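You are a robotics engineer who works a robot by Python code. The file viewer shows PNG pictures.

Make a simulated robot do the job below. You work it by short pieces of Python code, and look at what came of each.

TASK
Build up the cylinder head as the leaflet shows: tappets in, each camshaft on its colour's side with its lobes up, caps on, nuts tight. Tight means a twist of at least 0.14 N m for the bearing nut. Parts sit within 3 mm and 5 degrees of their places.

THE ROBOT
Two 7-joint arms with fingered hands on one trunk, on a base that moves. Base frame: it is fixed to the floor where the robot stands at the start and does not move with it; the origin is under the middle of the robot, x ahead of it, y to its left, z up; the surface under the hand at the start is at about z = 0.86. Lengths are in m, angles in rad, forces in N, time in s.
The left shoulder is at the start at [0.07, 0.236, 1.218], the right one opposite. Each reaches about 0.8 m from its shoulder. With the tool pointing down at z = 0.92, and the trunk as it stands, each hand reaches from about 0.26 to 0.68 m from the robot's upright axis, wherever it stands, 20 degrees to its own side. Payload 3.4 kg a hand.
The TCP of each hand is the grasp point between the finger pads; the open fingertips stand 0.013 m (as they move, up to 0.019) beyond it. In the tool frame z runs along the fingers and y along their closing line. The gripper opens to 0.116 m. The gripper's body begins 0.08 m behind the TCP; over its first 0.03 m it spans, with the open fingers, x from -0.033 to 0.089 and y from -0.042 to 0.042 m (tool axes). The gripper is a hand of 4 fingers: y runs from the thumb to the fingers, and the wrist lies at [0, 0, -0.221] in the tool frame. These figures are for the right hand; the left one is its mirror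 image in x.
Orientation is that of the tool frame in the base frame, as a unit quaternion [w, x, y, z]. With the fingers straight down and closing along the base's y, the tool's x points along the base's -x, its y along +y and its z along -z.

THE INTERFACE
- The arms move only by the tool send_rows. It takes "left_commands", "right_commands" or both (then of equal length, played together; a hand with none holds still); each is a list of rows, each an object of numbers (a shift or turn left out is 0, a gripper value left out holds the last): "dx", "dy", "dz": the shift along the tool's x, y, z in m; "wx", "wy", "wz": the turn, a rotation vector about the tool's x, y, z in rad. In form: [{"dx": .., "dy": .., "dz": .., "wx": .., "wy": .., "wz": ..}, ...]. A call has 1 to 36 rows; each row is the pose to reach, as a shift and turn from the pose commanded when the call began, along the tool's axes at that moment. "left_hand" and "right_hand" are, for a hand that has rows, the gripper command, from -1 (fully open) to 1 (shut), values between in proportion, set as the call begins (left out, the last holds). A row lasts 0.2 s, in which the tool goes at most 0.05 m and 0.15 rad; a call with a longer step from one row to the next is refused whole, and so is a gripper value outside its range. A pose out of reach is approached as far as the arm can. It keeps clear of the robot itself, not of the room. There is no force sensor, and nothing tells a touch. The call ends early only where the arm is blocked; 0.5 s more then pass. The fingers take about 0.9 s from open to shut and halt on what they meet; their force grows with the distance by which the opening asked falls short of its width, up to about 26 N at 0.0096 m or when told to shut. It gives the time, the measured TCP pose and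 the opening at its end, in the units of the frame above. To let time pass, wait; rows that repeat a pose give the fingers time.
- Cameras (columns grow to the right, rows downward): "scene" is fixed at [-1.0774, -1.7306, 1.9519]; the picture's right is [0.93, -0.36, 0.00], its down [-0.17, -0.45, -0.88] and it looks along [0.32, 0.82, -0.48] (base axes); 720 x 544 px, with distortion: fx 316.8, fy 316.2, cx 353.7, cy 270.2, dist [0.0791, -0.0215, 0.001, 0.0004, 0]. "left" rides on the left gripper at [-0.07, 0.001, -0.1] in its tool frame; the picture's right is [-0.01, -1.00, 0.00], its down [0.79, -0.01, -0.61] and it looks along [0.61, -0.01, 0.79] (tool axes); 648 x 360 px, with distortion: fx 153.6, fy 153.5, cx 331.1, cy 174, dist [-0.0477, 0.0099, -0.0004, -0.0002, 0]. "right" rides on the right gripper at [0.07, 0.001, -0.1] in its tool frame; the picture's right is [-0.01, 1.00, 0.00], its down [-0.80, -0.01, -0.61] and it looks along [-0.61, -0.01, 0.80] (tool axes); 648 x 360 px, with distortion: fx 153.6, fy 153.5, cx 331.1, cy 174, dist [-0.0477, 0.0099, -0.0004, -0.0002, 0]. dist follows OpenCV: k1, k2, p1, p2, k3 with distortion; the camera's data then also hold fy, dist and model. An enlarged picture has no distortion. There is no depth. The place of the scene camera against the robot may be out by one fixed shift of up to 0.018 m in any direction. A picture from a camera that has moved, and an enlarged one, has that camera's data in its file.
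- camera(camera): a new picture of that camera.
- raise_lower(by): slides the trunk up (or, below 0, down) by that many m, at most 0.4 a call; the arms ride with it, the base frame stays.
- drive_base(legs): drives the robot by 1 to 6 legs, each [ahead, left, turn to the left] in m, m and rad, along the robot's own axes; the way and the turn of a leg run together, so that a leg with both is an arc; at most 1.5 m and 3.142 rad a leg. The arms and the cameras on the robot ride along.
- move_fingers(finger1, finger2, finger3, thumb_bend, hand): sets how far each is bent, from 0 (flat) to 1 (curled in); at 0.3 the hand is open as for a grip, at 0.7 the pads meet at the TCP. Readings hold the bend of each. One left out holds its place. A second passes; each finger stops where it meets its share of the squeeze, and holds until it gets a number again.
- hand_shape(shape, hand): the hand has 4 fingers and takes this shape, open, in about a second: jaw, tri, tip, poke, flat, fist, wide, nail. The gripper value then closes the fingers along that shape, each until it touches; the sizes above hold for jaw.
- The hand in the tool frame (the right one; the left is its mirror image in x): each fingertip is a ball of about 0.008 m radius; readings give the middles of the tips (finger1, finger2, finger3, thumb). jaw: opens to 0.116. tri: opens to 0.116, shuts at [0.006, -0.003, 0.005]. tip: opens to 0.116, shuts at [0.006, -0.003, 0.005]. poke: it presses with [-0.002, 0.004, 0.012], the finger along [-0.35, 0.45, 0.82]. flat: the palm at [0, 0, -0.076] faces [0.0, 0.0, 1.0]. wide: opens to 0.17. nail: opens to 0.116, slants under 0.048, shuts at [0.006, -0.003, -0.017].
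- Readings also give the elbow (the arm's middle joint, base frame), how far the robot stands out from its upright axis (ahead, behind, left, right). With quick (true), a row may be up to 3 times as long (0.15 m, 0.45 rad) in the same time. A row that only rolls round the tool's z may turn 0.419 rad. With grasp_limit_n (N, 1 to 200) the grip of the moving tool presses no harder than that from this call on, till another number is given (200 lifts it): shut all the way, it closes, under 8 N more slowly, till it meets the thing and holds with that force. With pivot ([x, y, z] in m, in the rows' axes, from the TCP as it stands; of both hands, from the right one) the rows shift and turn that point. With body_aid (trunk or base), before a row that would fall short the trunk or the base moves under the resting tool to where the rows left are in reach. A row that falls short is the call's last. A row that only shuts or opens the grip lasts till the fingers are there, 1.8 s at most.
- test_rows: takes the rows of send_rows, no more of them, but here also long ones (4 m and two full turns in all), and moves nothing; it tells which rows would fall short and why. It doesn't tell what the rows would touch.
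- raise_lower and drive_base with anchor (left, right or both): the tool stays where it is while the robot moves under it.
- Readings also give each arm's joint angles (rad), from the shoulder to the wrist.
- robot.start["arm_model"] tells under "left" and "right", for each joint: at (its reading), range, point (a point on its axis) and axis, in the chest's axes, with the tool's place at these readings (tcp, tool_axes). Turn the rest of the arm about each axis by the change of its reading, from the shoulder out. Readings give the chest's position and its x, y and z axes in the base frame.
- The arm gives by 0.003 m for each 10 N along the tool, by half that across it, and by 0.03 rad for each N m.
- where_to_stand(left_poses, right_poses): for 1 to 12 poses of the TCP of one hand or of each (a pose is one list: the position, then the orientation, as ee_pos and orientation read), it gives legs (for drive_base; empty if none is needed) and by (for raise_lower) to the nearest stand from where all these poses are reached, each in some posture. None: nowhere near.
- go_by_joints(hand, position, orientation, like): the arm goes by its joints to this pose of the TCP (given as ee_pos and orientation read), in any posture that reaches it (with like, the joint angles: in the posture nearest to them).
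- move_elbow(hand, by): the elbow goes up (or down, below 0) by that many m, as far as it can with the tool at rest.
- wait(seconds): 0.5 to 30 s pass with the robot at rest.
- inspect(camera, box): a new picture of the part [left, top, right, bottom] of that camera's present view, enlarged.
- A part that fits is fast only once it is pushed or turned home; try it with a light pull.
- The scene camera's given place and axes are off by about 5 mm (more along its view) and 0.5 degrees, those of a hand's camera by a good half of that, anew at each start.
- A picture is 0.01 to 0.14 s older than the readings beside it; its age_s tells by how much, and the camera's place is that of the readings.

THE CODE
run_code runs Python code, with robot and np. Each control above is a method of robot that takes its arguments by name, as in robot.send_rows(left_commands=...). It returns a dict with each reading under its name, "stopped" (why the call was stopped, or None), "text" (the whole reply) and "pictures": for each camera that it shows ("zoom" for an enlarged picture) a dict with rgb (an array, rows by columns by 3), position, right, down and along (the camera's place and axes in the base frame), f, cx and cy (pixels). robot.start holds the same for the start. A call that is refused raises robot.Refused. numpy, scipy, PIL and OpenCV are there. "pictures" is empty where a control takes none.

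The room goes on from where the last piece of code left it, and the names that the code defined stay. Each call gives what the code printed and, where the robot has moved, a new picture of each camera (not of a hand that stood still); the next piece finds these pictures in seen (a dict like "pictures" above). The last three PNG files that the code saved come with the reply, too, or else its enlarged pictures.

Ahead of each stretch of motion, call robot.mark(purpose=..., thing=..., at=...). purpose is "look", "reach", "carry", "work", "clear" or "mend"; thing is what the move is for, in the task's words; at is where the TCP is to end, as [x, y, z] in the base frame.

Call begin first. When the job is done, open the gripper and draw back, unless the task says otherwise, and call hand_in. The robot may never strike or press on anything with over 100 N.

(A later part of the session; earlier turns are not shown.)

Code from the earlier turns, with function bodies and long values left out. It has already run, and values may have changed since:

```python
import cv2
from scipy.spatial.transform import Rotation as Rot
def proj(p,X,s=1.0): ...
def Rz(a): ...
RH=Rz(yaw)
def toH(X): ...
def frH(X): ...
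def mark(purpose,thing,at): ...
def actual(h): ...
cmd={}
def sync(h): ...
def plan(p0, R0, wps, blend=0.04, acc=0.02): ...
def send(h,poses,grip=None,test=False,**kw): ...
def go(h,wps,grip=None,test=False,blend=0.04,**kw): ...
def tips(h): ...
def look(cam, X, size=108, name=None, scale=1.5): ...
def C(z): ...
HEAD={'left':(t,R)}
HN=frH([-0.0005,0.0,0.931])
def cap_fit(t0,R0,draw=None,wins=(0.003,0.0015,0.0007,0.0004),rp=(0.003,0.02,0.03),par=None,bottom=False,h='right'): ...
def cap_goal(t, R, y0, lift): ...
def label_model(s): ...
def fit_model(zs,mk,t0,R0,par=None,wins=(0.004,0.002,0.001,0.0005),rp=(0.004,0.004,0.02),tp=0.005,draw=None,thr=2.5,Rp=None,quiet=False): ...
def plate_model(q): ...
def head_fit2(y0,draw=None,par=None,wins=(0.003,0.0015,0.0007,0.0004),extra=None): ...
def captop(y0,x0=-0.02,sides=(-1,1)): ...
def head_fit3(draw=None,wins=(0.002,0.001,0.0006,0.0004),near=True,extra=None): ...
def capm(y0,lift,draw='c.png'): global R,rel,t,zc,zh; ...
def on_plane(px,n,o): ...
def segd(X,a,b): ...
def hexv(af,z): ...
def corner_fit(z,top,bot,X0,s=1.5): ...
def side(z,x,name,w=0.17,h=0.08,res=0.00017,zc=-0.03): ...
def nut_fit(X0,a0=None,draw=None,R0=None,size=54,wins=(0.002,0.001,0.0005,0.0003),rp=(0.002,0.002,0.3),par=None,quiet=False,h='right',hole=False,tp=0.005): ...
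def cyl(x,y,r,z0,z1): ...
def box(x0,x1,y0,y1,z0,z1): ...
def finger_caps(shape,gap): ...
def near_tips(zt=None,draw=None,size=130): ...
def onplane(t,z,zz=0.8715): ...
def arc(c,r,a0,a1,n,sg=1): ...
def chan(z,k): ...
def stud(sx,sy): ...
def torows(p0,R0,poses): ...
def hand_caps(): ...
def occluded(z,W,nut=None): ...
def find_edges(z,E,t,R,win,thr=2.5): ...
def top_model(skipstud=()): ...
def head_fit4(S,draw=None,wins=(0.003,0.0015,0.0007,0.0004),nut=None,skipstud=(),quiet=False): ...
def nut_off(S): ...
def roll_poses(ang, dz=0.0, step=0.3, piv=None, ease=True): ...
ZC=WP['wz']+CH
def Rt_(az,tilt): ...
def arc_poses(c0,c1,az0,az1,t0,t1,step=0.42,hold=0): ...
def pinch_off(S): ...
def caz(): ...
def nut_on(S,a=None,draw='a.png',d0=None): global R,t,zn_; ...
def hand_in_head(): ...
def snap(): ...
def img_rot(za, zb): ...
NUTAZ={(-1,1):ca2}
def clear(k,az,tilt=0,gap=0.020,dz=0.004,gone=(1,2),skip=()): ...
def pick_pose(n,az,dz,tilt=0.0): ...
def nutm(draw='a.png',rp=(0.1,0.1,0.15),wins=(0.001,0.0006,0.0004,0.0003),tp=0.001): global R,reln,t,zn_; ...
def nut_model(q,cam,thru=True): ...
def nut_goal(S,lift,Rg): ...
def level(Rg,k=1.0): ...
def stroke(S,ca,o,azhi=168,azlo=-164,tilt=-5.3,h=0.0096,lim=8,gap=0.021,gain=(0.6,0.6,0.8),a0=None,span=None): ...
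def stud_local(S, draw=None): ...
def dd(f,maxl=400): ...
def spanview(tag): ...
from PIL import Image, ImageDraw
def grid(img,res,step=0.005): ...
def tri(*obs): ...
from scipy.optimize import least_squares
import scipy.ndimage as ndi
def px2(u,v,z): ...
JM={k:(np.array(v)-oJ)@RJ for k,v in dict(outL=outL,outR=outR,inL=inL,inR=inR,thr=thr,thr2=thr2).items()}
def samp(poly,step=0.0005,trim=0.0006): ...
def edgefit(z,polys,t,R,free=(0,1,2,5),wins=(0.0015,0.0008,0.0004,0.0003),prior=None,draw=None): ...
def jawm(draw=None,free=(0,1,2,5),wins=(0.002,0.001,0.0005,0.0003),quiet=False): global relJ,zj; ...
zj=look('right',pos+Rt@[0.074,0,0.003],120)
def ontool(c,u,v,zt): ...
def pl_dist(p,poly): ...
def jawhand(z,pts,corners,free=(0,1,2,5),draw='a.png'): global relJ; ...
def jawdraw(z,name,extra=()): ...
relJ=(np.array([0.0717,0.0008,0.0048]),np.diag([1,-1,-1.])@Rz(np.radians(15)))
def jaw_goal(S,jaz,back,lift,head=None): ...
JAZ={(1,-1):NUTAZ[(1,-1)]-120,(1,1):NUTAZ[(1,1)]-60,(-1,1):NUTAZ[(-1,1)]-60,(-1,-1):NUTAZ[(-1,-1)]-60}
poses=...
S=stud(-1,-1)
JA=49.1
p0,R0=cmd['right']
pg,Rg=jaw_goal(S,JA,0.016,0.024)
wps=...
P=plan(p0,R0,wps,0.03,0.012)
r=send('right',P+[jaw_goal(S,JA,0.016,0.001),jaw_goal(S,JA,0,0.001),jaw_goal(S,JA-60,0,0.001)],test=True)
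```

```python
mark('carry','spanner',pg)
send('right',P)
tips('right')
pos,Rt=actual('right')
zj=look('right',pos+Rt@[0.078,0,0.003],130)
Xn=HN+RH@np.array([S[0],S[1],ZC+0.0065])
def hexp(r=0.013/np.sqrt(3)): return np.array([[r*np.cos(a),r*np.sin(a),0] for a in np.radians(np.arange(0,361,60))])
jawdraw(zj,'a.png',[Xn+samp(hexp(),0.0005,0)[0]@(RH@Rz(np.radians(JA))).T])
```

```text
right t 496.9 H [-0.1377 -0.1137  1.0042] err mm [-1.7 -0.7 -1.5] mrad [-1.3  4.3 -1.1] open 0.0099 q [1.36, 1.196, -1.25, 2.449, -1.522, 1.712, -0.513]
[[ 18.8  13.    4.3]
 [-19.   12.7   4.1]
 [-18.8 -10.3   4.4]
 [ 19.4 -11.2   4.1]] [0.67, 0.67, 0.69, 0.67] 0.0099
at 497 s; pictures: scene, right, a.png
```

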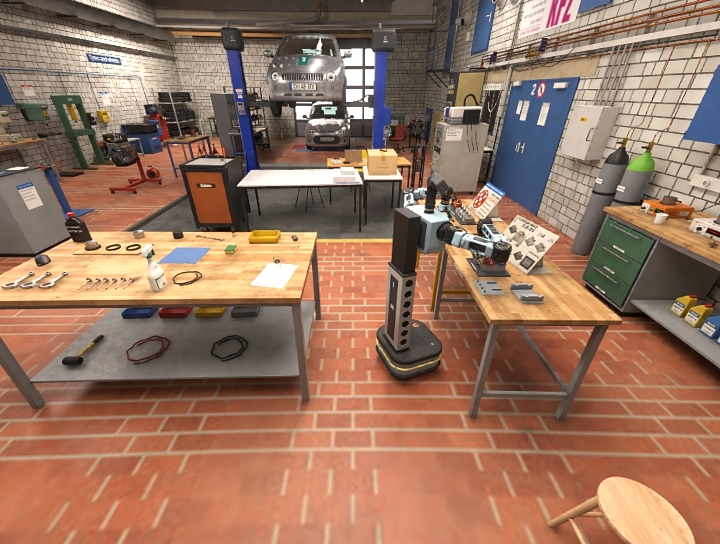

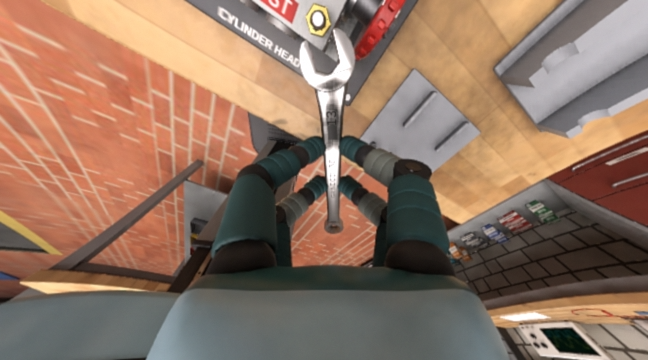

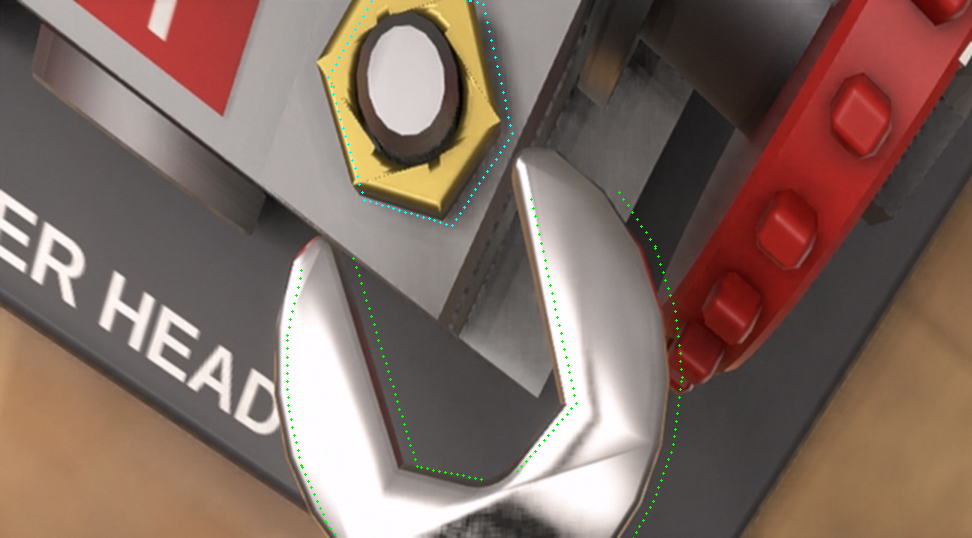

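```python
from scipy.optimize import minimize
def scorefit(z,polys,t0,R0,rng=(0.002,0.002,5),free_z=0.0,chan='mag',cap=12.,mask=None):
    c=C(z); Hh,Ww=z['rgb'].shape[:2]; im=z['rgb'].astype(float)
    if chan=='yel': im=(im[...,0]+im[...,1])[...,None]/2-im[...,2:3]
    PT=[samp(p,0.0004,0.0004) for p in polys]; P=np.vstack([a for a,b in PT]); T=np.vstack([b for a,b in PT])
    if mask is not None: k=mask(t0+P@R0.T); P=P[k]; T=T[k]
    uv=proj(c,t0+P@R0.T); d=proj(c,t0+(P+0.0005*T)@R0.T)-uv; d/=np.linalg.norm(d,axis=1)[:,None]; nn=np.c_[-d[:,1],d[:,0]]
    ins=(uv[:,0]>2)&(uv[:,0]<Ww-3)&(uv[:,1]>8)&(uv[:,1]<Hh-3); P=P[ins]; nn=nn[ins]
    def pose(x): return t0+R0@np.array([x[0],x[1],x[3] if len(x)>3 else 0])*1e-3,R0@Rz(np.radians(x[2]))
    def mk(sig):
        gx=np.stack([ndi.gaussian_filter(im[...,k],sig,order=(0,1)) for k in range(im.shape[2])],-1)*sig*2.5
        gy=np.stack([ndi.gaussian_filter(im[...,k],sig,order=(1,0)) for k in range(im.shape[2])],-1)*sig*2.5
        def f(x):
            t,R=pose(x); u=proj(c,t+P@R.T); mx=u[:,0].astype(np.float32)[None]; my=u[:,1].astype(np.float32)[None]
            a=cv2.remap(gx,mx,my,cv2.INTER_LINEAR).reshape(len(P),-1); b=cv2.remap(gy,mx,my,cv2.INTER_LINEAR).reshape(len(P),-1)
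            g=np.linalg.norm(a*nn[:,:1]+b*nn[:,1:],axis=1); h=np.linalg.norm(a*nn[:,1:]-b*nn[:,:1],axis=1)
            return -np.mean(np.log1p(np.maximum(g-h,0)/cap))+((x[3]/free_z/1e3)**2*0.01 if len(x)>3 else 0)
        return f
    f=mk(1.8)
    G=[(a,b,w) for a in np.arange(-rng[0]*1e3,rng[0]*1e3+.01,0.3) for b in np.arange(-rng[1]*1e3,rng[1]*1e3+.01,0.3) for w in np.arange(-rng[2],rng[2]+.01,2.5)]
    x=np.array(min(G,key=f),float)
    if free_z: x=np.r_[x,0]
    for sig in (1.8,1.0):
        f=mk(sig); st=np.diag([0.15,0.15,1.0,0.8][:len(x)])
        s=minimize(f,x,method='Nelder-Mead',options=dict(initial_simplex=np.vstack([x,x+st]),xatol=0.01,fatol=1e-4)); x=s.x
    return (*pose(x),round(-s.fun,2))
def azof(R,Rh=None): 
    v=(RH if Rh is None else Rh).T@R[:,0]; return np.degrees(np.arctan2(v[1],v[0]))
def both(S,na,draw='a.png',nrng=(0.003,0.003,5),jrng=(0.0012,0.0018,2.5),fz=0.002,X0=None):
    global relJ,zj,NUTP
    pos,Rt=actual('right')
    zj=look('right',pos+Rt@[0.083,0,0.003],130)
    t,R,q=scorefit(zj,list(JM.values()),pos+Rt@relJ[0],Rt@relJ[1],jrng)
    relJ=(Rt.T@(t-pos),Rt.T@R)
    Xn=HN+RH@np.array([S[0],S[1],ZC+0.0060]) if X0 is None else X0
    tn,Rn,qn=scorefit(zj,[hexp()],Xn,RH@Rz(np.radians(na)),nrng,fz,'yel')
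    NUTP=(tn,Rn)
    d=R.T@(tn-t)
    print('jaw in tool',np.round(relJ[0]*1000,2),'ang %.2f'%(-np.degrees(np.arctan2(relJ[1][1,0],relJ[1][0,0]))),q,'| nut H',np.round(toH(tn)*1000,1),'az %.1f'%azof(Rn),qn)
    print('nut in jaw mm',np.round(d*1000,2),'jaw az %.1f'%azof(R),'nut-jaw angle %.1f'%((azof(Rn)-azof(R)+30)%60-30))
    jawdraw(zj,draw,[tn+samp(hexp(),0.0005,0)[0]@Rn.T])
    return d
import cv2
d=both(S,JA)
```

```text
jaw in tool [72.17 -1.48  4.43] ang 15.49 1.84 | nut H [-63.9 -60.2 980.1] az 48.5 1.32
nut in jaw mm [ 19.53  -0.44 -19.28] jaw az 47.5 nut-jaw angle 1.0
at 497 s; pictures: a.png
```

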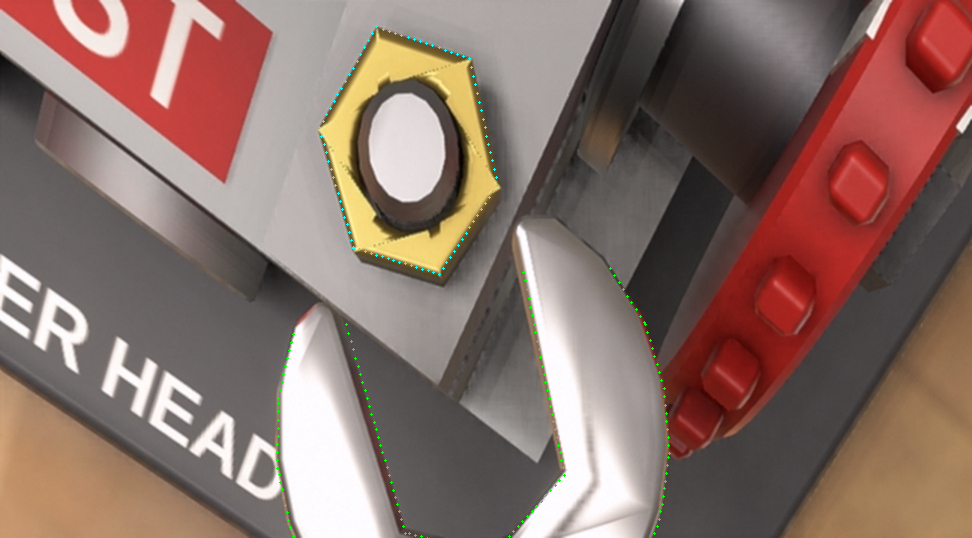

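```python
def both(S,na,draw='a.png',nrng=(0.003,0.003,5),jrng=(0.0012,0.0018,2.5),X0=None,zoff=0.0):
    global relJ,zj,NUTP
    pos,Rt=actual('right')
    zj=look('right',pos+Rt@[0.0805,0,0.003],160)
    t,R,q=scorefit(zj,list(JM.values()),pos+Rt@relJ[0],Rt@relJ[1],jrng)
    relJ=(Rt.T@(t-pos),Rt.T@R)
    Xn=HN+RH@np.array([S[0],S[1],ZC+0.0060+zoff]) if X0 is None else X0
    tn,Rn,qn=scorefit(zj,[hexp()],Xn,RH@Rz(np.radians(na)),nrng,0,'yel')
    NUTP=(tn,Rn)
    d=R.T@(tn-t)
    print('jaw in tool',np.round(relJ[0]*1000,2),'ang %.2f'%(-np.degrees(np.arctan2(relJ[1][1,0],relJ[1][0,0]))),q,'| nut H',np.round(toH(tn)*1000,1),'az %.1f'%azof(Rn),qn)
    print('nut in jaw mm',np.round(d*1000,2),'jaw az %.1f'%azof(R),'nut-jaw angle %.1f'%((azof(Rn)-azof(R)+30)%60-30),'jaw over cap %.1f'%((t[2]-HN[2]-ZC)*1000))
    jawdraw(zj,draw,[tn+samp(hexp(),0.0005,0)[0]@Rn.T])
    return d
d=both(S,JA)
HEAD['right']=(HN.copy(),RH.copy())
try: head_fit4(S,'b.png')
except Exception as e: print(e)
```

```text
jaw in tool [72.07 -1.52  4.43] ang 15.31 1.58 | nut H [-64.2 -60.7 983.3] az 48.2 1.2
nut in jaw mm [ 18.93  -0.53 -16.12] jaw az 47.3 nut-jaw angle 0.9 jaw over cap 22.2
fit n 137 inl 92 med 0.09 H [  0.1    0.45 933.25] rot [-0.14 -0.15 -0.45] {}
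at 497 s; pictures: a.png, b.png
```

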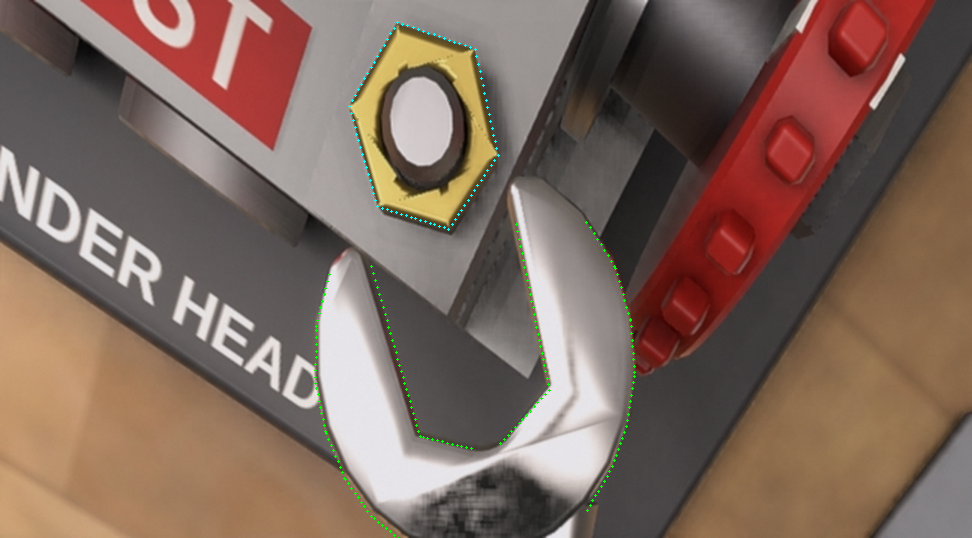

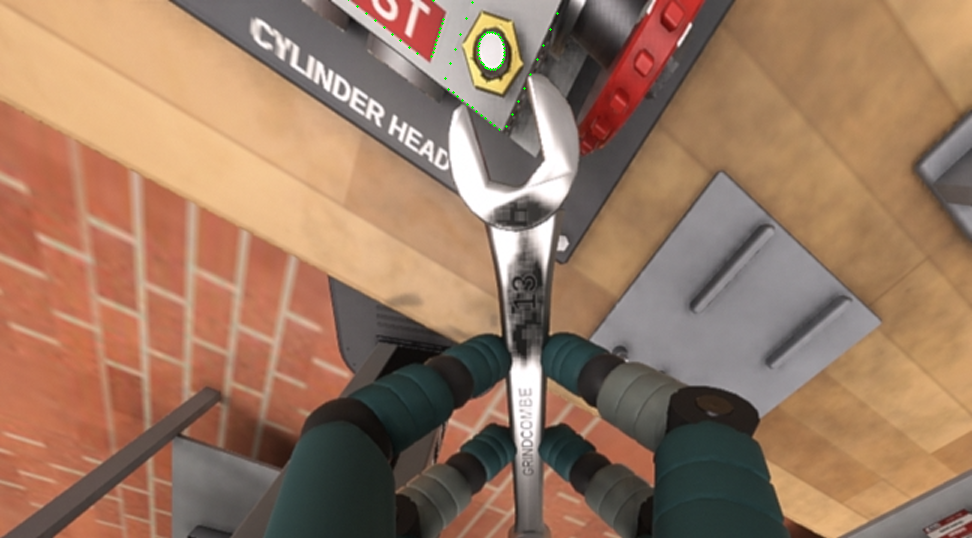

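```python
def jaw_to(back,over,dang=None,lat=0.0):
    """commanded pose that puts the jaw 'back' short of the measured nut and 'over' above the cap (relative correction)"""
    pos,Rt=actual('right'); tn,Rn=NUTP; R=Rt@relJ[1]; t=pos+Rt@relJ[0]
    da=(azof(Rn)-azof(R)+30)%60-30 if dang is None else dang
    Rj=RH@Rz(np.radians(azof(R)+da)); tj=np.array([tn[0],tn[1],HN[2]+ZC+over])-Rj[:,0]*back+Rj[:,1]*lat
    p0,R0=cmd['right']; Rg=Rz(np.radians(da))@R0
    return p0+R0@relJ[0]+(tj-t)-Rg@relJ[0],Rg
pg,Rg=jaw_to(0.0155,0.0015)
mark('carry','spanner',pg)
go('right',[(pg,Rg,0.007)])
d=both(S,JA)
tips('right')
```

```text
right t 498.1 H [-0.1344 -0.1133  0.985 ] err mm [-1.9 -1.3  0. ] mrad [-4.5 -2.5 -0.4] open 0.0099 q [1.312, 1.194, -1.286, 2.442, -1.602, 1.674, -0.543]
jaw in tool [72.07 -1.47  4.43] ang 16.23 1.62 | nut H [-65.  -61.2 983.3] az 48.2 1.34
nut in jaw mm [15.16  0.28  2.74] jaw az 49.2 nut-jaw angle -1.0 jaw over cap 3.3
[[ 18.8  13.    4.3]
 [-19.   12.7   4.1]
 [-18.8 -10.3   4.4]
 [ 19.4 -11.2   4.1]] [0.67, 0.67, 0.69, 0.67] 0.0099
at 498 s; pictures: scene, right, a.png
```

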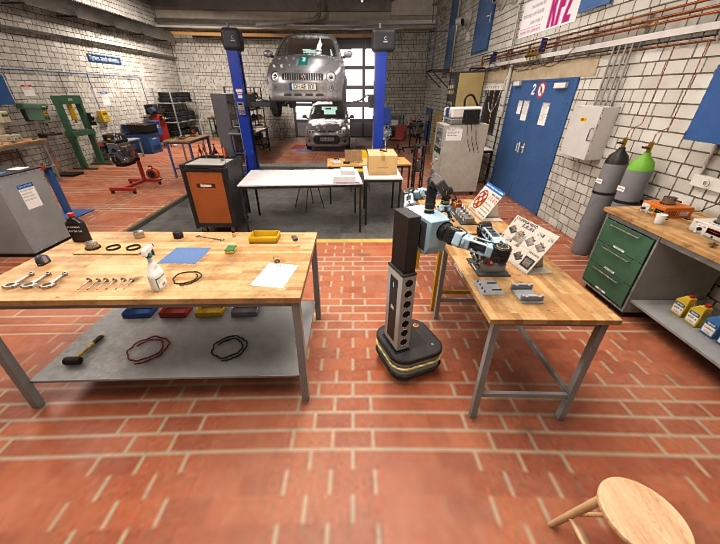

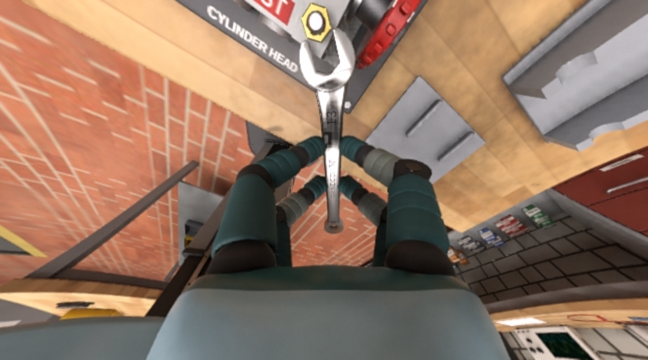

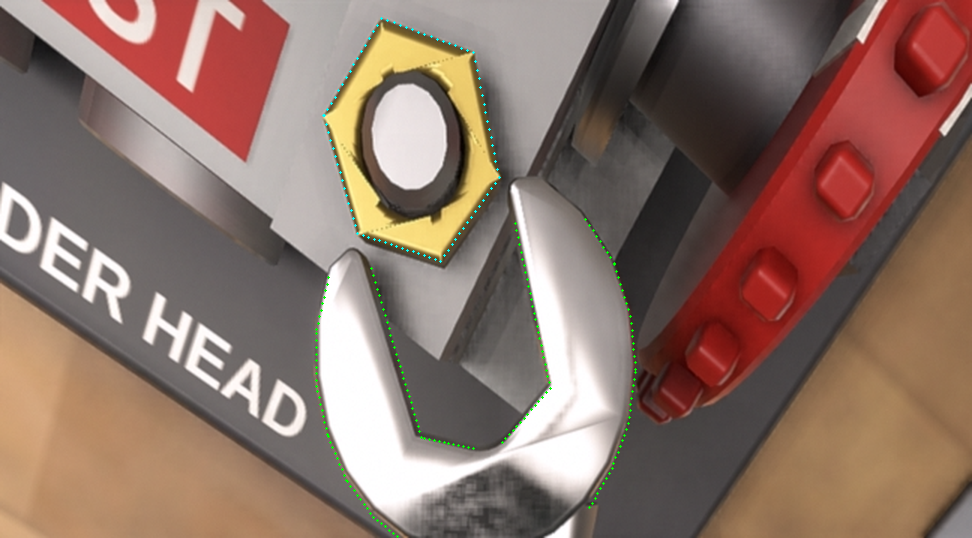

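```python
pg,Rg=jaw_to(0.001,0.0015,dang=-0.6)
p0,R0=cmd['right']
mark('work','bearing nut',pg)
fs=[0.08,0.2,0.4,0.65,0.88,1.0]
send('right',[(p0+(pg-p0)*np.array([u,u,min(1,u*2)]),Rg) for u in fs])
d=both(S,JA)
tips('right')
```

```text
right t 499.6 H [-0.1244 -0.1009  0.9831] err mm [-0.5 -0.4 -0.1] mrad [-5.9 -1.3 -1.6] open 0.0099 q [1.312, 1.138, -1.292, 2.391, -1.614, 1.682, -0.531]
jaw in tool [73.68 -1.72  4.43] ang 16.71 1.77 | nut H [-63.5 -60.3 983.3] az 48.1 1.35
nut in jaw mm [-0.45  0.16  4.72] jaw az 49.0 nut-jaw angle -0.9 jaw over cap 1.3
[[ 18.8  13.    4.3]
 [-19.   12.7   4.1]
 [-18.8 -10.3   4.4]
 [ 17.8 -11.    4.4]] [0.67, 0.67, 0.69, 0.67] 0.0099
at 500 s; pictures: scene, right, a.png
```

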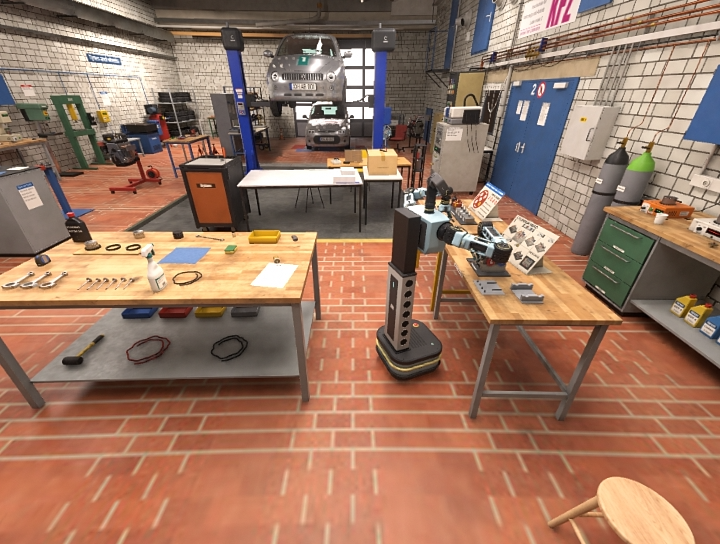

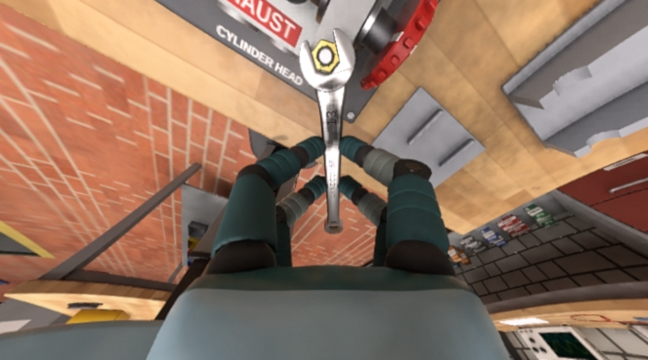

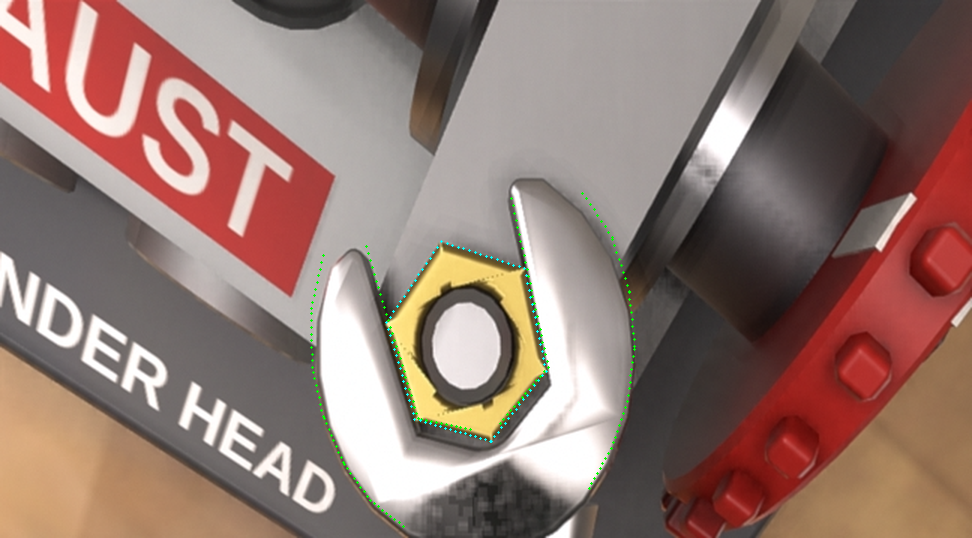

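```python
relJ=(np.array([0.07207,-0.00147,0.00443]),np.diag([1,-1,-1.])@Rz(np.radians(16.0)))
JF=[JM['outL'],JM['outR'],np.array([[0.0048,-0.00678,0],[0.0086,-0.00679,0]]),np.array([[0.0048,0.00679,0],[0.0095,0.0068,0]])]
def both(S,na,draw='a.png',nrng=(0.003,0.003,5),jrng=(0.0012,0.0018,2.5),X0=None,zoff=0.0,eng=False):
    global relJ,zj,NUTP
    pos,Rt=actual('right')
    zj=look('right',pos+Rt@[0.0775 if eng else 0.0805,0,0.003],160)
    t,R,q=scorefit(zj,JF if eng else list(JM.values()),pos+Rt@relJ[0],Rt@relJ[1],jrng)
    relJ=(Rt.T@(t-pos),Rt.T@R)
    Xn=HN+RH@np.array([S[0],S[1],ZC+0.0060+zoff]) if X0 is None else X0
    tn,Rn,qn=scorefit(zj,[hexp()],Xn,RH@Rz(np.radians(na)),nrng,0,'yel')
    NUTP=(tn,Rn)
    d=R.T@(tn-t)
    print('jaw in tool',np.round(relJ[0]*1000,2),'ang %.2f'%(-np.degrees(np.arctan2(relJ[1][1,0],relJ[1][0,0]))),q,'| nut H',np.round(toH(tn)*1000,1),'az %.1f'%azof(Rn),qn)
    print('nut in jaw mm',np.round(d*1000,2),'jaw az %.1f'%azof(R),'nut-jaw angle %.1f'%((azof(Rn)-azof(R)+30)%60-30),'jaw over cap %.1f'%((t[2]-HN[2]-ZC)*1000),'| hand az %.1f cmd %.1f'%(azof(Rt),caz()),'nut in tool',np.round(Rt.T@(tn-pos)*1000,2))
    jawdraw(zj,draw,[tn+samp(hexp(),0.0005,0)[0]@Rn.T])
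    return d
d=both(S,JA,eng=True)
pos,Rt=actual('right'); p0,R0=cmd['right']
PV=p0+R0@(Rt.T@(NUTP[0]-pos))
def swing(deg,n=None,extra=np.zeros(3)):
    p0,R0=cmd['right']; n=n or max(3,int(np.ceil(abs(deg)/3.0))+1)
    w=np.ones(n); w[0]=w[-1]=0.5; f=np.cumsum(w)/w.sum()
    return [(PV+Rz(np.radians(-deg*u))@(p0-PV)+extra*u,Rz(np.radians(-deg*u))@R0) for u in f]
P=swing(9); mark('work','bearing nut',P[-1][0])
send('right',P)
d=both(S,JA-3,eng=True,nrng=(0.003,0.003,7.5))
tips('right')
```

```text
jaw in tool [72.92 -1.18  4.43] ang 18.60 1.52 | nut H [-63.5 -60.3 983.3] az 48.1 1.3
nut in jaw mm [0.45 0.46 4.72] jaw az 50.9 nut-jaw angle -2.8 jaw over cap 1.3 | hand az 32.3 cmd 32.4 nut in tool [73.2  -1.76 -0.29]
right t 500.7 H [-0.1322 -0.0912  0.9829] err mm [-2.6 -0.8 -0.3] mrad [-2.1  2.7 -0.3] open 0.0099 q [1.311, 1.094, -1.292, 2.388, -1.616, 1.689, -0.335]
jaw in tool [72.94 -1.12  4.43] ang 18.92 1.58 | nut H [-65.7 -60.6 983.3] az 41.4 1.28
nut in jaw mm [0.34 0.53 5.  ] jaw az 42.3 nut-jaw angle -0.9 jaw over cap 1.0 | hand az 23.3 cmd 23.4 nut in tool [73.09 -1.73 -0.57]
[[ 18.8  13.    4.3]
 [-19.   12.7   4.1]
 [-18.8 -10.3   4.4]
 [ 17.8 -11.    4.4]] [0.67, 0.67, 0.69, 0.67] 0.0099
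at 501 s; pictures: scene, right, a.png
```

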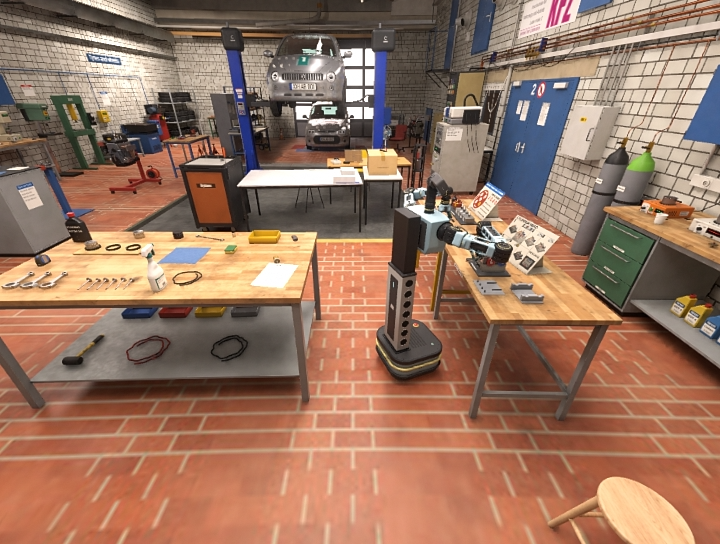

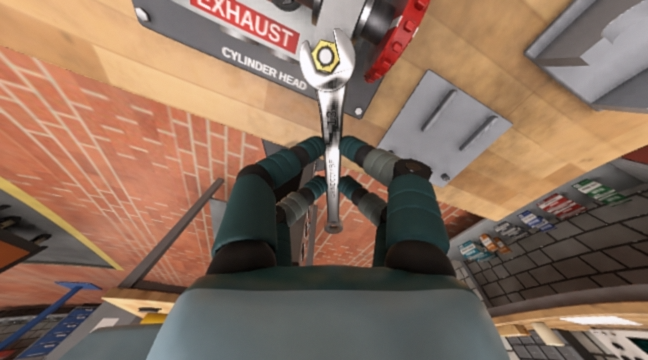

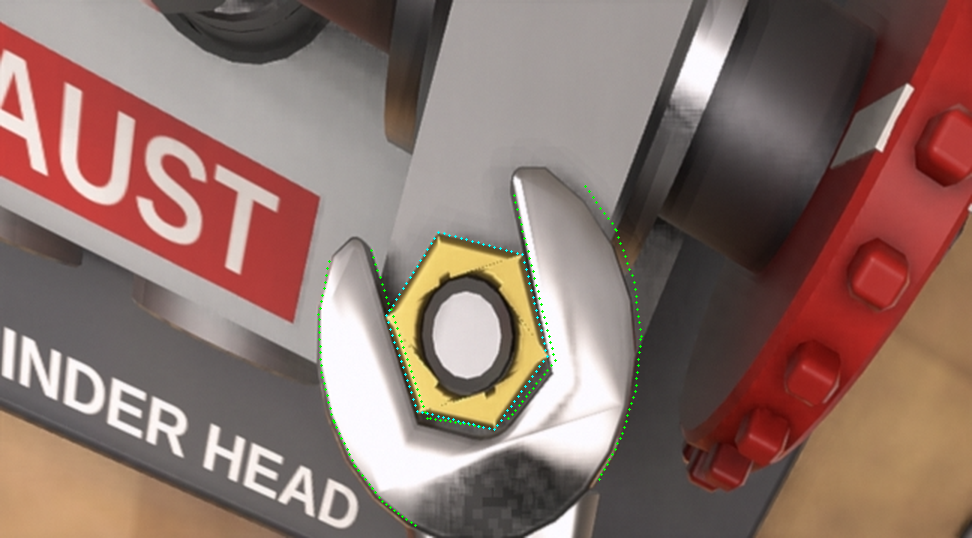

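```python
relJ=(np.array([0.07207,-0.00147,0.00443]),np.diag([1,-1,-1.])@Rz(np.radians(16.0)))
TL_=[]
def gauge(S,lag=18.,draw='a.png',rng=(0.002,0.002,7.5)):
    global zj,NUTP
    pos,Rt=actual('right')
    zj=look('right',pos+Rt@[0.0745,0,0.003],130)
    X0=pos+Rt@[0.073,-0.0017,0]; X0[2]=HN[2]+ZC+0.006
    tn,Rn,qn=scorefit(zj,[hexp()],X0,RH@Rz(np.radians(azof(Rt)+lag)),rng,0,'yel')
    NUTP=(tn,Rn); p0,R0=cmd['right']
    e=Rt.T@(pos-p0); lg=(azof(Rn)-azof(Rt)+180)%360-180
    print('nut az %.1f hand az %.1f cmd %.1f lag %.1f'%(azof(Rn),azof(Rt),caz(),lg),'nut in tool',np.round(Rt.T@(tn-pos)*1000,2),'q',qn,'hand err(tool)',np.round(e*1000,1),'z %.1f'%((pos[2]-HN[2]-ZC-0.0044)*1000))
    TL_.append((azof(Rn),azof(Rt),lg))
    jawdraw(zj,draw,[tn+samp(hexp(),0.0005,0)[0]@Rn.T])
    return lg
gauge(S)
P=swing(15); mark('work','bearing nut',P[-1][0])
send('right',P)
lg=gauge(S); tips('right')
```

```text
nut az 41.2 hand az 23.3 cmd 23.4 lag 17.9 nut in tool [73.06 -1.69 -0.57] q 1.22 hand err(tool) [-2.7 -0.3  0.3] z 1.3
right t 502.3 H [-0.1371 -0.0727  0.9833] err mm [-1.9 -0.5  0.1] mrad [-5.1  3.3 -2.8] open 0.0095 q [1.311, 1.009, -1.295, 2.365, -1.627, 1.712, -0.012]
nut az 26.9 hand az 8.2 cmd 8.4 lag 18.7 nut in tool [73.11 -1.94 -0.28] q 1.28 hand err(tool) [-2.   0.2 -0.1] z 1.6
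[[ 18.8  13.    4.3]
 [-19.   12.7   4.1]
 [-18.8 -10.3   4.4]
 [ 17.8 -11.    4.4]] [0.67, 0.67, 0.69, 0.67] 0.0095
at 502 s; pictures: scene, right, a.png
```

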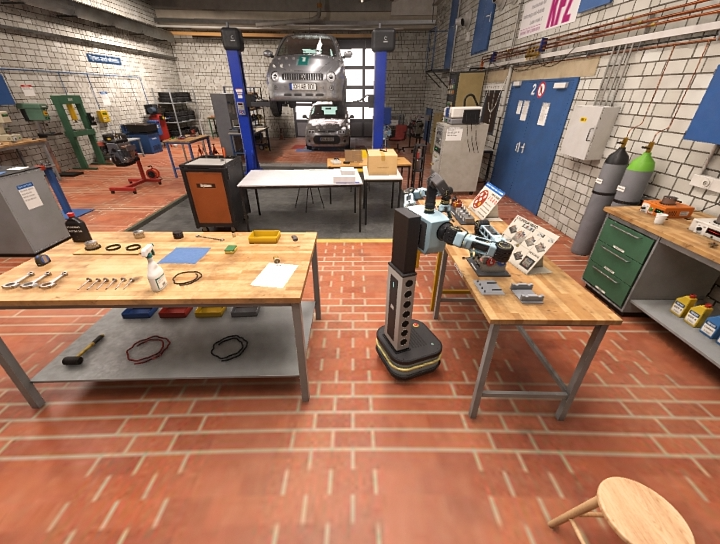

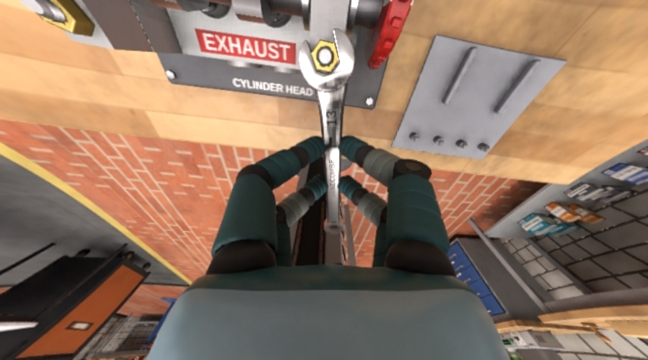

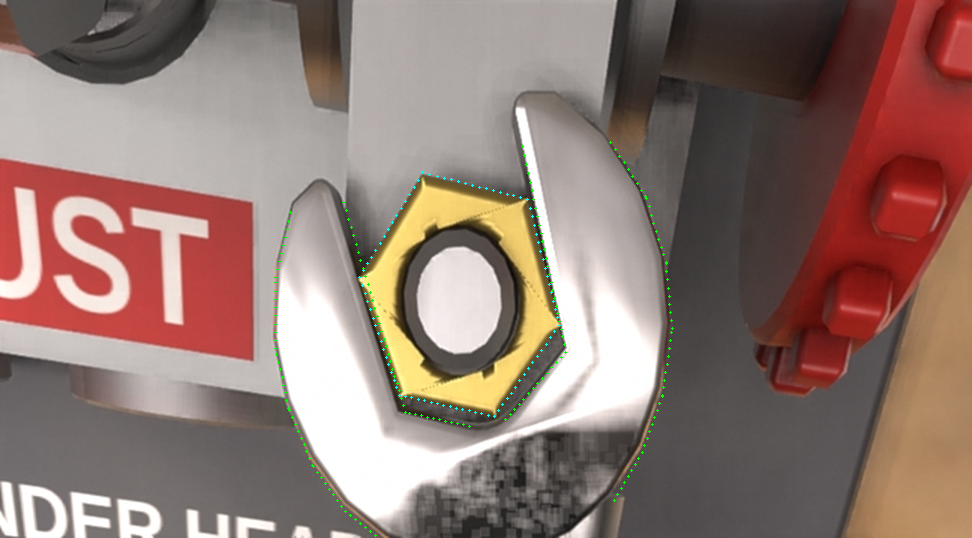

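```python
def circ(r,n=24): return np.array([[r*np.cos(a),r*np.sin(a),0] for a in np.linspace(0,2*np.pi,n+1)])
RG=np.array([-0.0805,0.003,-0.005])
def ringm(draw='b.png',rng=(0.005,0.004,0)):
    global RG
    pos,Rt=actual('right')
    z=look('right',pos+Rt@(RG+[0.02,0,0]),90)
    Rr=Rt@np.diag([1,-1,-1.])@Rot.from_rotvec([0,np.radians(12),0]).as_matrix()
    t,R,q=scorefit(z,[circ(0.0073,12),circ(0.0099,18)],pos+Rt@RG,Rr,rng,cap=8.)
    g=Rt.T@(t-pos)
    im=Image.fromarray(z['rgb']).resize((972,538),Image.LANCZOS); dr=ImageDraw.Draw(im)
    for u,v in (proj(C(z),t+np.vstack([circ(0.0073),circ(0.0099)])@R.T)+0.5)*1.5-0.5: dr.ellipse([u-1,v-1,u+1,v+1],fill=(0,255,0))
    if draw: im.save(draw)
    print('ring in tool',np.round(g*1000,2),q); return g
RG=ringm('c.png',(0.008,0.004,0))
P=swing(20); mark('work','bearing nut',P[-1][0])
send('right',P)
lg=gauge(S); ringm(); tips('right')
```

```text
ring in tool [-75.13   2.76  -3.86] 0.65
right t 504.5 H [-0.1355 -0.0486  0.9835] err mm [-0.4 -1.9  0.3] mrad [-3.8  4.2 -1.6] open 0.0095 q [1.342, 0.902, -1.328, 2.3, -1.632, 1.714, 0.382]
nut az 7.5 hand az -11.7 cmd -11.6 lag 19.3 nut in tool [73.18 -2.09  0.02] q 1.29 hand err(tool) [-0.   1.9 -0.3] z 1.9
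ring in tool [-74.53   2.14  -3.73] 0.65
[[ 18.8  13.    4.3]
 [-19.   12.7   4.1]
 [-18.8 -10.3   4.4]
 [ 17.8 -11.    4.4]] [0.67, 0.67, 0.69, 0.67] 0.0095
at 505 s; pictures: scene, right, c.png, a.png, b.png
```

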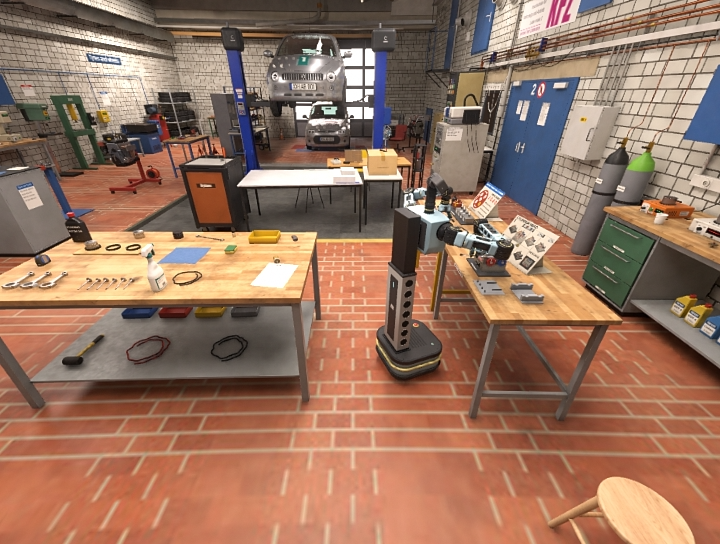

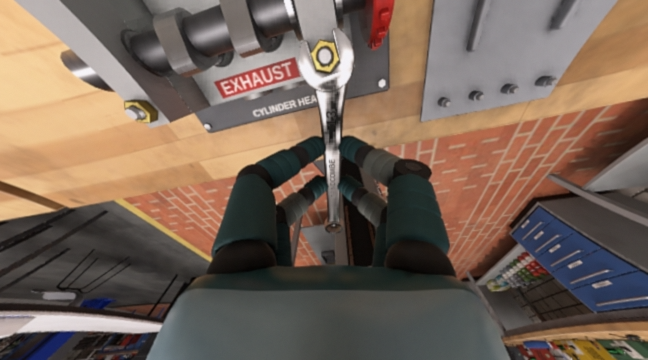

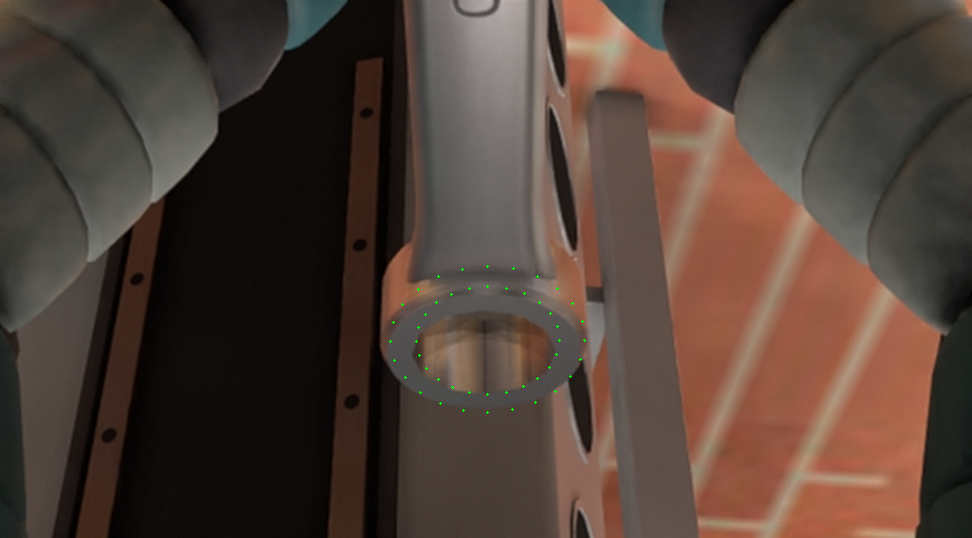

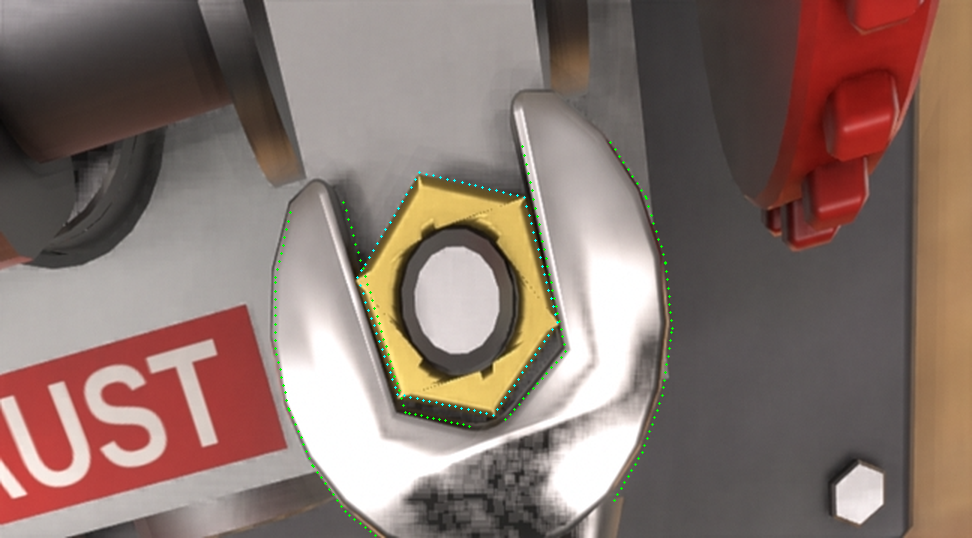

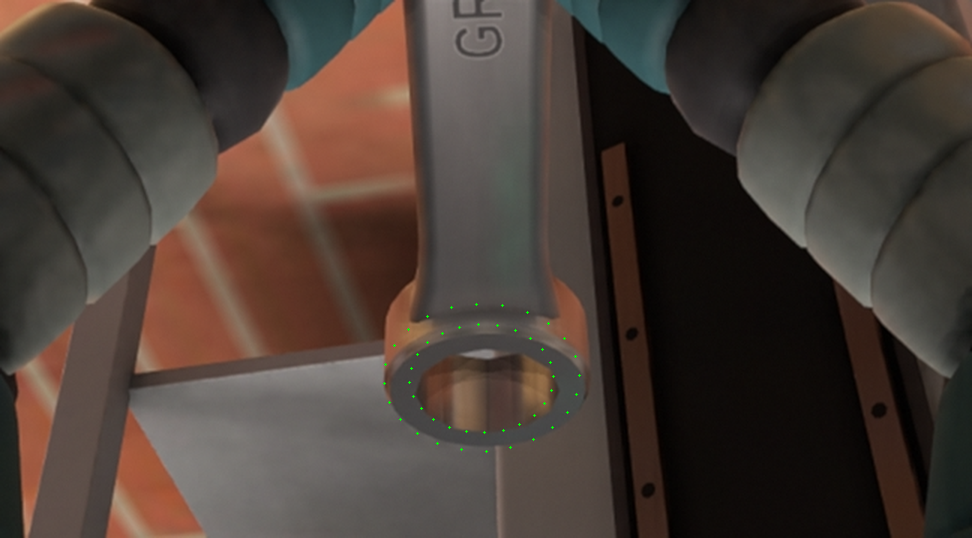

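```python
def ringy(draw=None):
    pos,Rt=actual('right')
    z=look('right',pos+Rt@np.array([-0.05,0.003,-0.004]),90)
    c=C(z); out=[]
    # sideways place of the handle at the text and near the ring, from the mirror symmetry of the picture
    g=z['rgb'].astype(float).mean(2)
    for x0,x1,zz in ((-0.027,-0.034,0.0),(-0.073,-0.079,-0.004)):
        xs=np.linspace(x0,x1,12); ys=np.arange(-0.0125,0.01251,0.0001)
        best=[]
        for y0 in np.arange(-0.003,0.009,0.05e-3):
            X=pos+np.array([[x,y0+y,zz] for x in xs for y in ys[(abs(ys)>0.004)&(abs(ys)<(0.0108 if zz<0 else 0.0075))]])@Rt.T
            u=proj(c,X); v=ndi.map_coordinates(g,[u[:,1],u[:,0]],order=1).reshape(len(xs),-1); v=np.abs(np.diff(v,axis=1)); k=v.shape[1]//2
            a=np.sqrt(v[:,:k]); b=np.sqrt(v[:,::-1][:,:k]); best.append((np.mean((a-a.mean())*(b-b.mean())),y0))
        out.append(max(best)[1])
    if draw: Image.fromarray(z['rgb']).save(draw)
    print('handle y at -30, ring y',np.round(np.array(out)*1000,2)); return out
ringy()
for k in range(3):
    P=swing(10); mark('work','bearing nut',P[-1][0])
    send('right',P)
    l0=lg; lg=gauge(S,lag=lg); ringy('b.png'); tips('right')
    if lg-l0>1.5: break
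```

```text
handle y at -30, ring y [1.9 2.6]
right t 505.9 H [-0.1327 -0.0352  0.9821] err mm [-1.  -0.8 -1.1] mrad [-2.7  4.1 -1.3] open 0.0095 q [1.344, 0.852, -1.33, 2.26, -1.639, 1.723, 0.565]
nut az -2.9 hand az -21.7 cmd -21.6 lag 18.8 nut in tool [73.16 -2.07 -1.38] q 1.25 hand err(tool) [-0.6  1.1  1.1] z 0.4
handle y at -30, ring y [1.85 2.55]
[[ 18.8  13.    4.3]
 [-19.   12.7   4.1]
 [-18.8 -10.3   4.4]
 [ 17.8 -11.    4.4]] [0.67, 0.67, 0.69, 0.67] 0.0095
right t 507.3 H [-0.1272 -0.0253  0.9838] err mm [-0.9 -2.4  0.6] mrad [-1.1  5.5  5.6] open 0.0096 q [1.344, 0.81, -1.328, 2.217, -1.648, 1.726, 0.728]
nut az -10.9 hand az -31.3 cmd -31.6 lag 20.4 nut in tool [73.28 -2.75  0.22] q 1.14 hand err(tool) [ 0.5  2.5 -0.6] z 2.1
handle y at -30, ring y [2.3 3.5]
[[ 18.8  13.    4.3]
 [-19.   12.7   4.1]
 [-18.4  -9.3   4.4]
 [ 17.8 -11.    4.4]] [0.67, 0.67, 0.69, 0.67] 0.0096
at 507 s; pictures: scene, right, a.png, b.png
```

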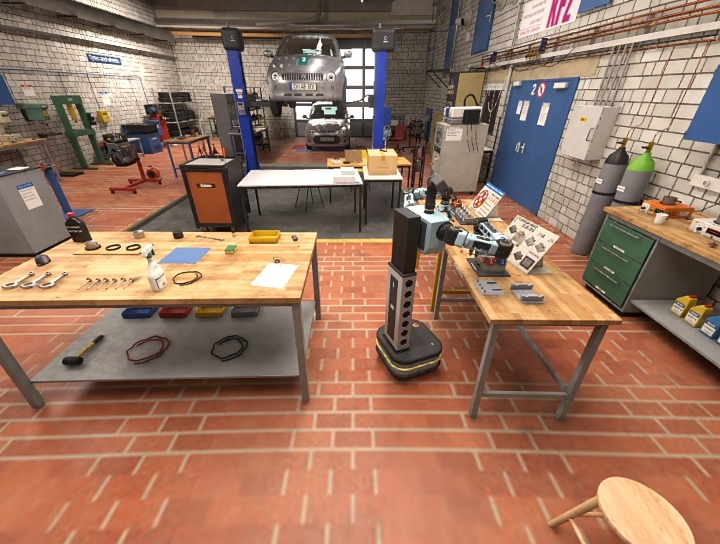

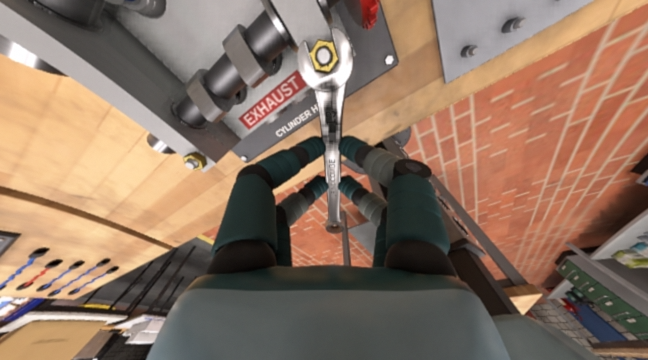

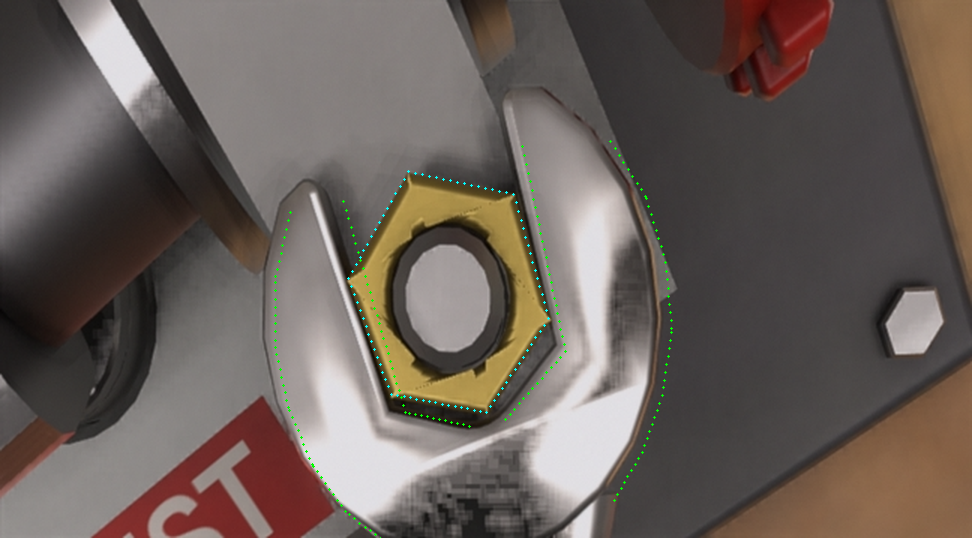

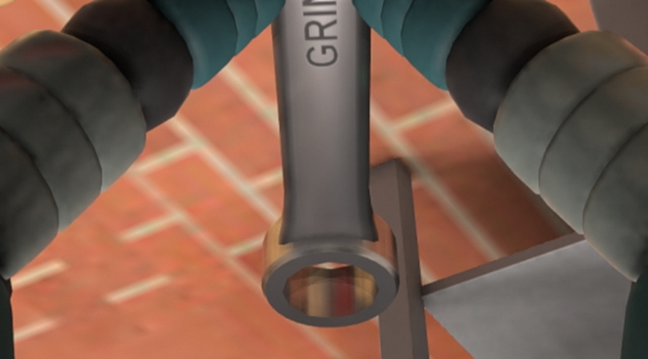

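```python
P=swing(2,3); mark('work','bearing nut',P[-1][0])
send('right',P)
lg=gauge(S,lag=lg); ringy('b.png'); tips('right')
```

```text
right t 508.0 H [-0.127  -0.0241  0.9839] err mm [-2.  -3.4  0.7] mrad [-3.1  4.   6.9] open 0.0096 q [1.344, 0.801, -1.33, 2.206, -1.649, 1.73, 0.759]
nut az -13.2 hand az -33.3 cmd -33.6 lag 20.1 nut in tool [73.29 -2.42  0.52] q 1.19 hand err(tool) [ 0.2  4.  -0.7] z 2.3
handle y at -30, ring y [2.1 3.1]
[[ 18.8  13.    4.3]
 [-19.   12.7   4.1]
 [-18.8  -9.8   4.7]
 [ 17.8 -11.    4.4]] [0.67, 0.67, 0.69, 0.67] 0.0096
at 508 s; pictures: scene, a.png, b.png
```

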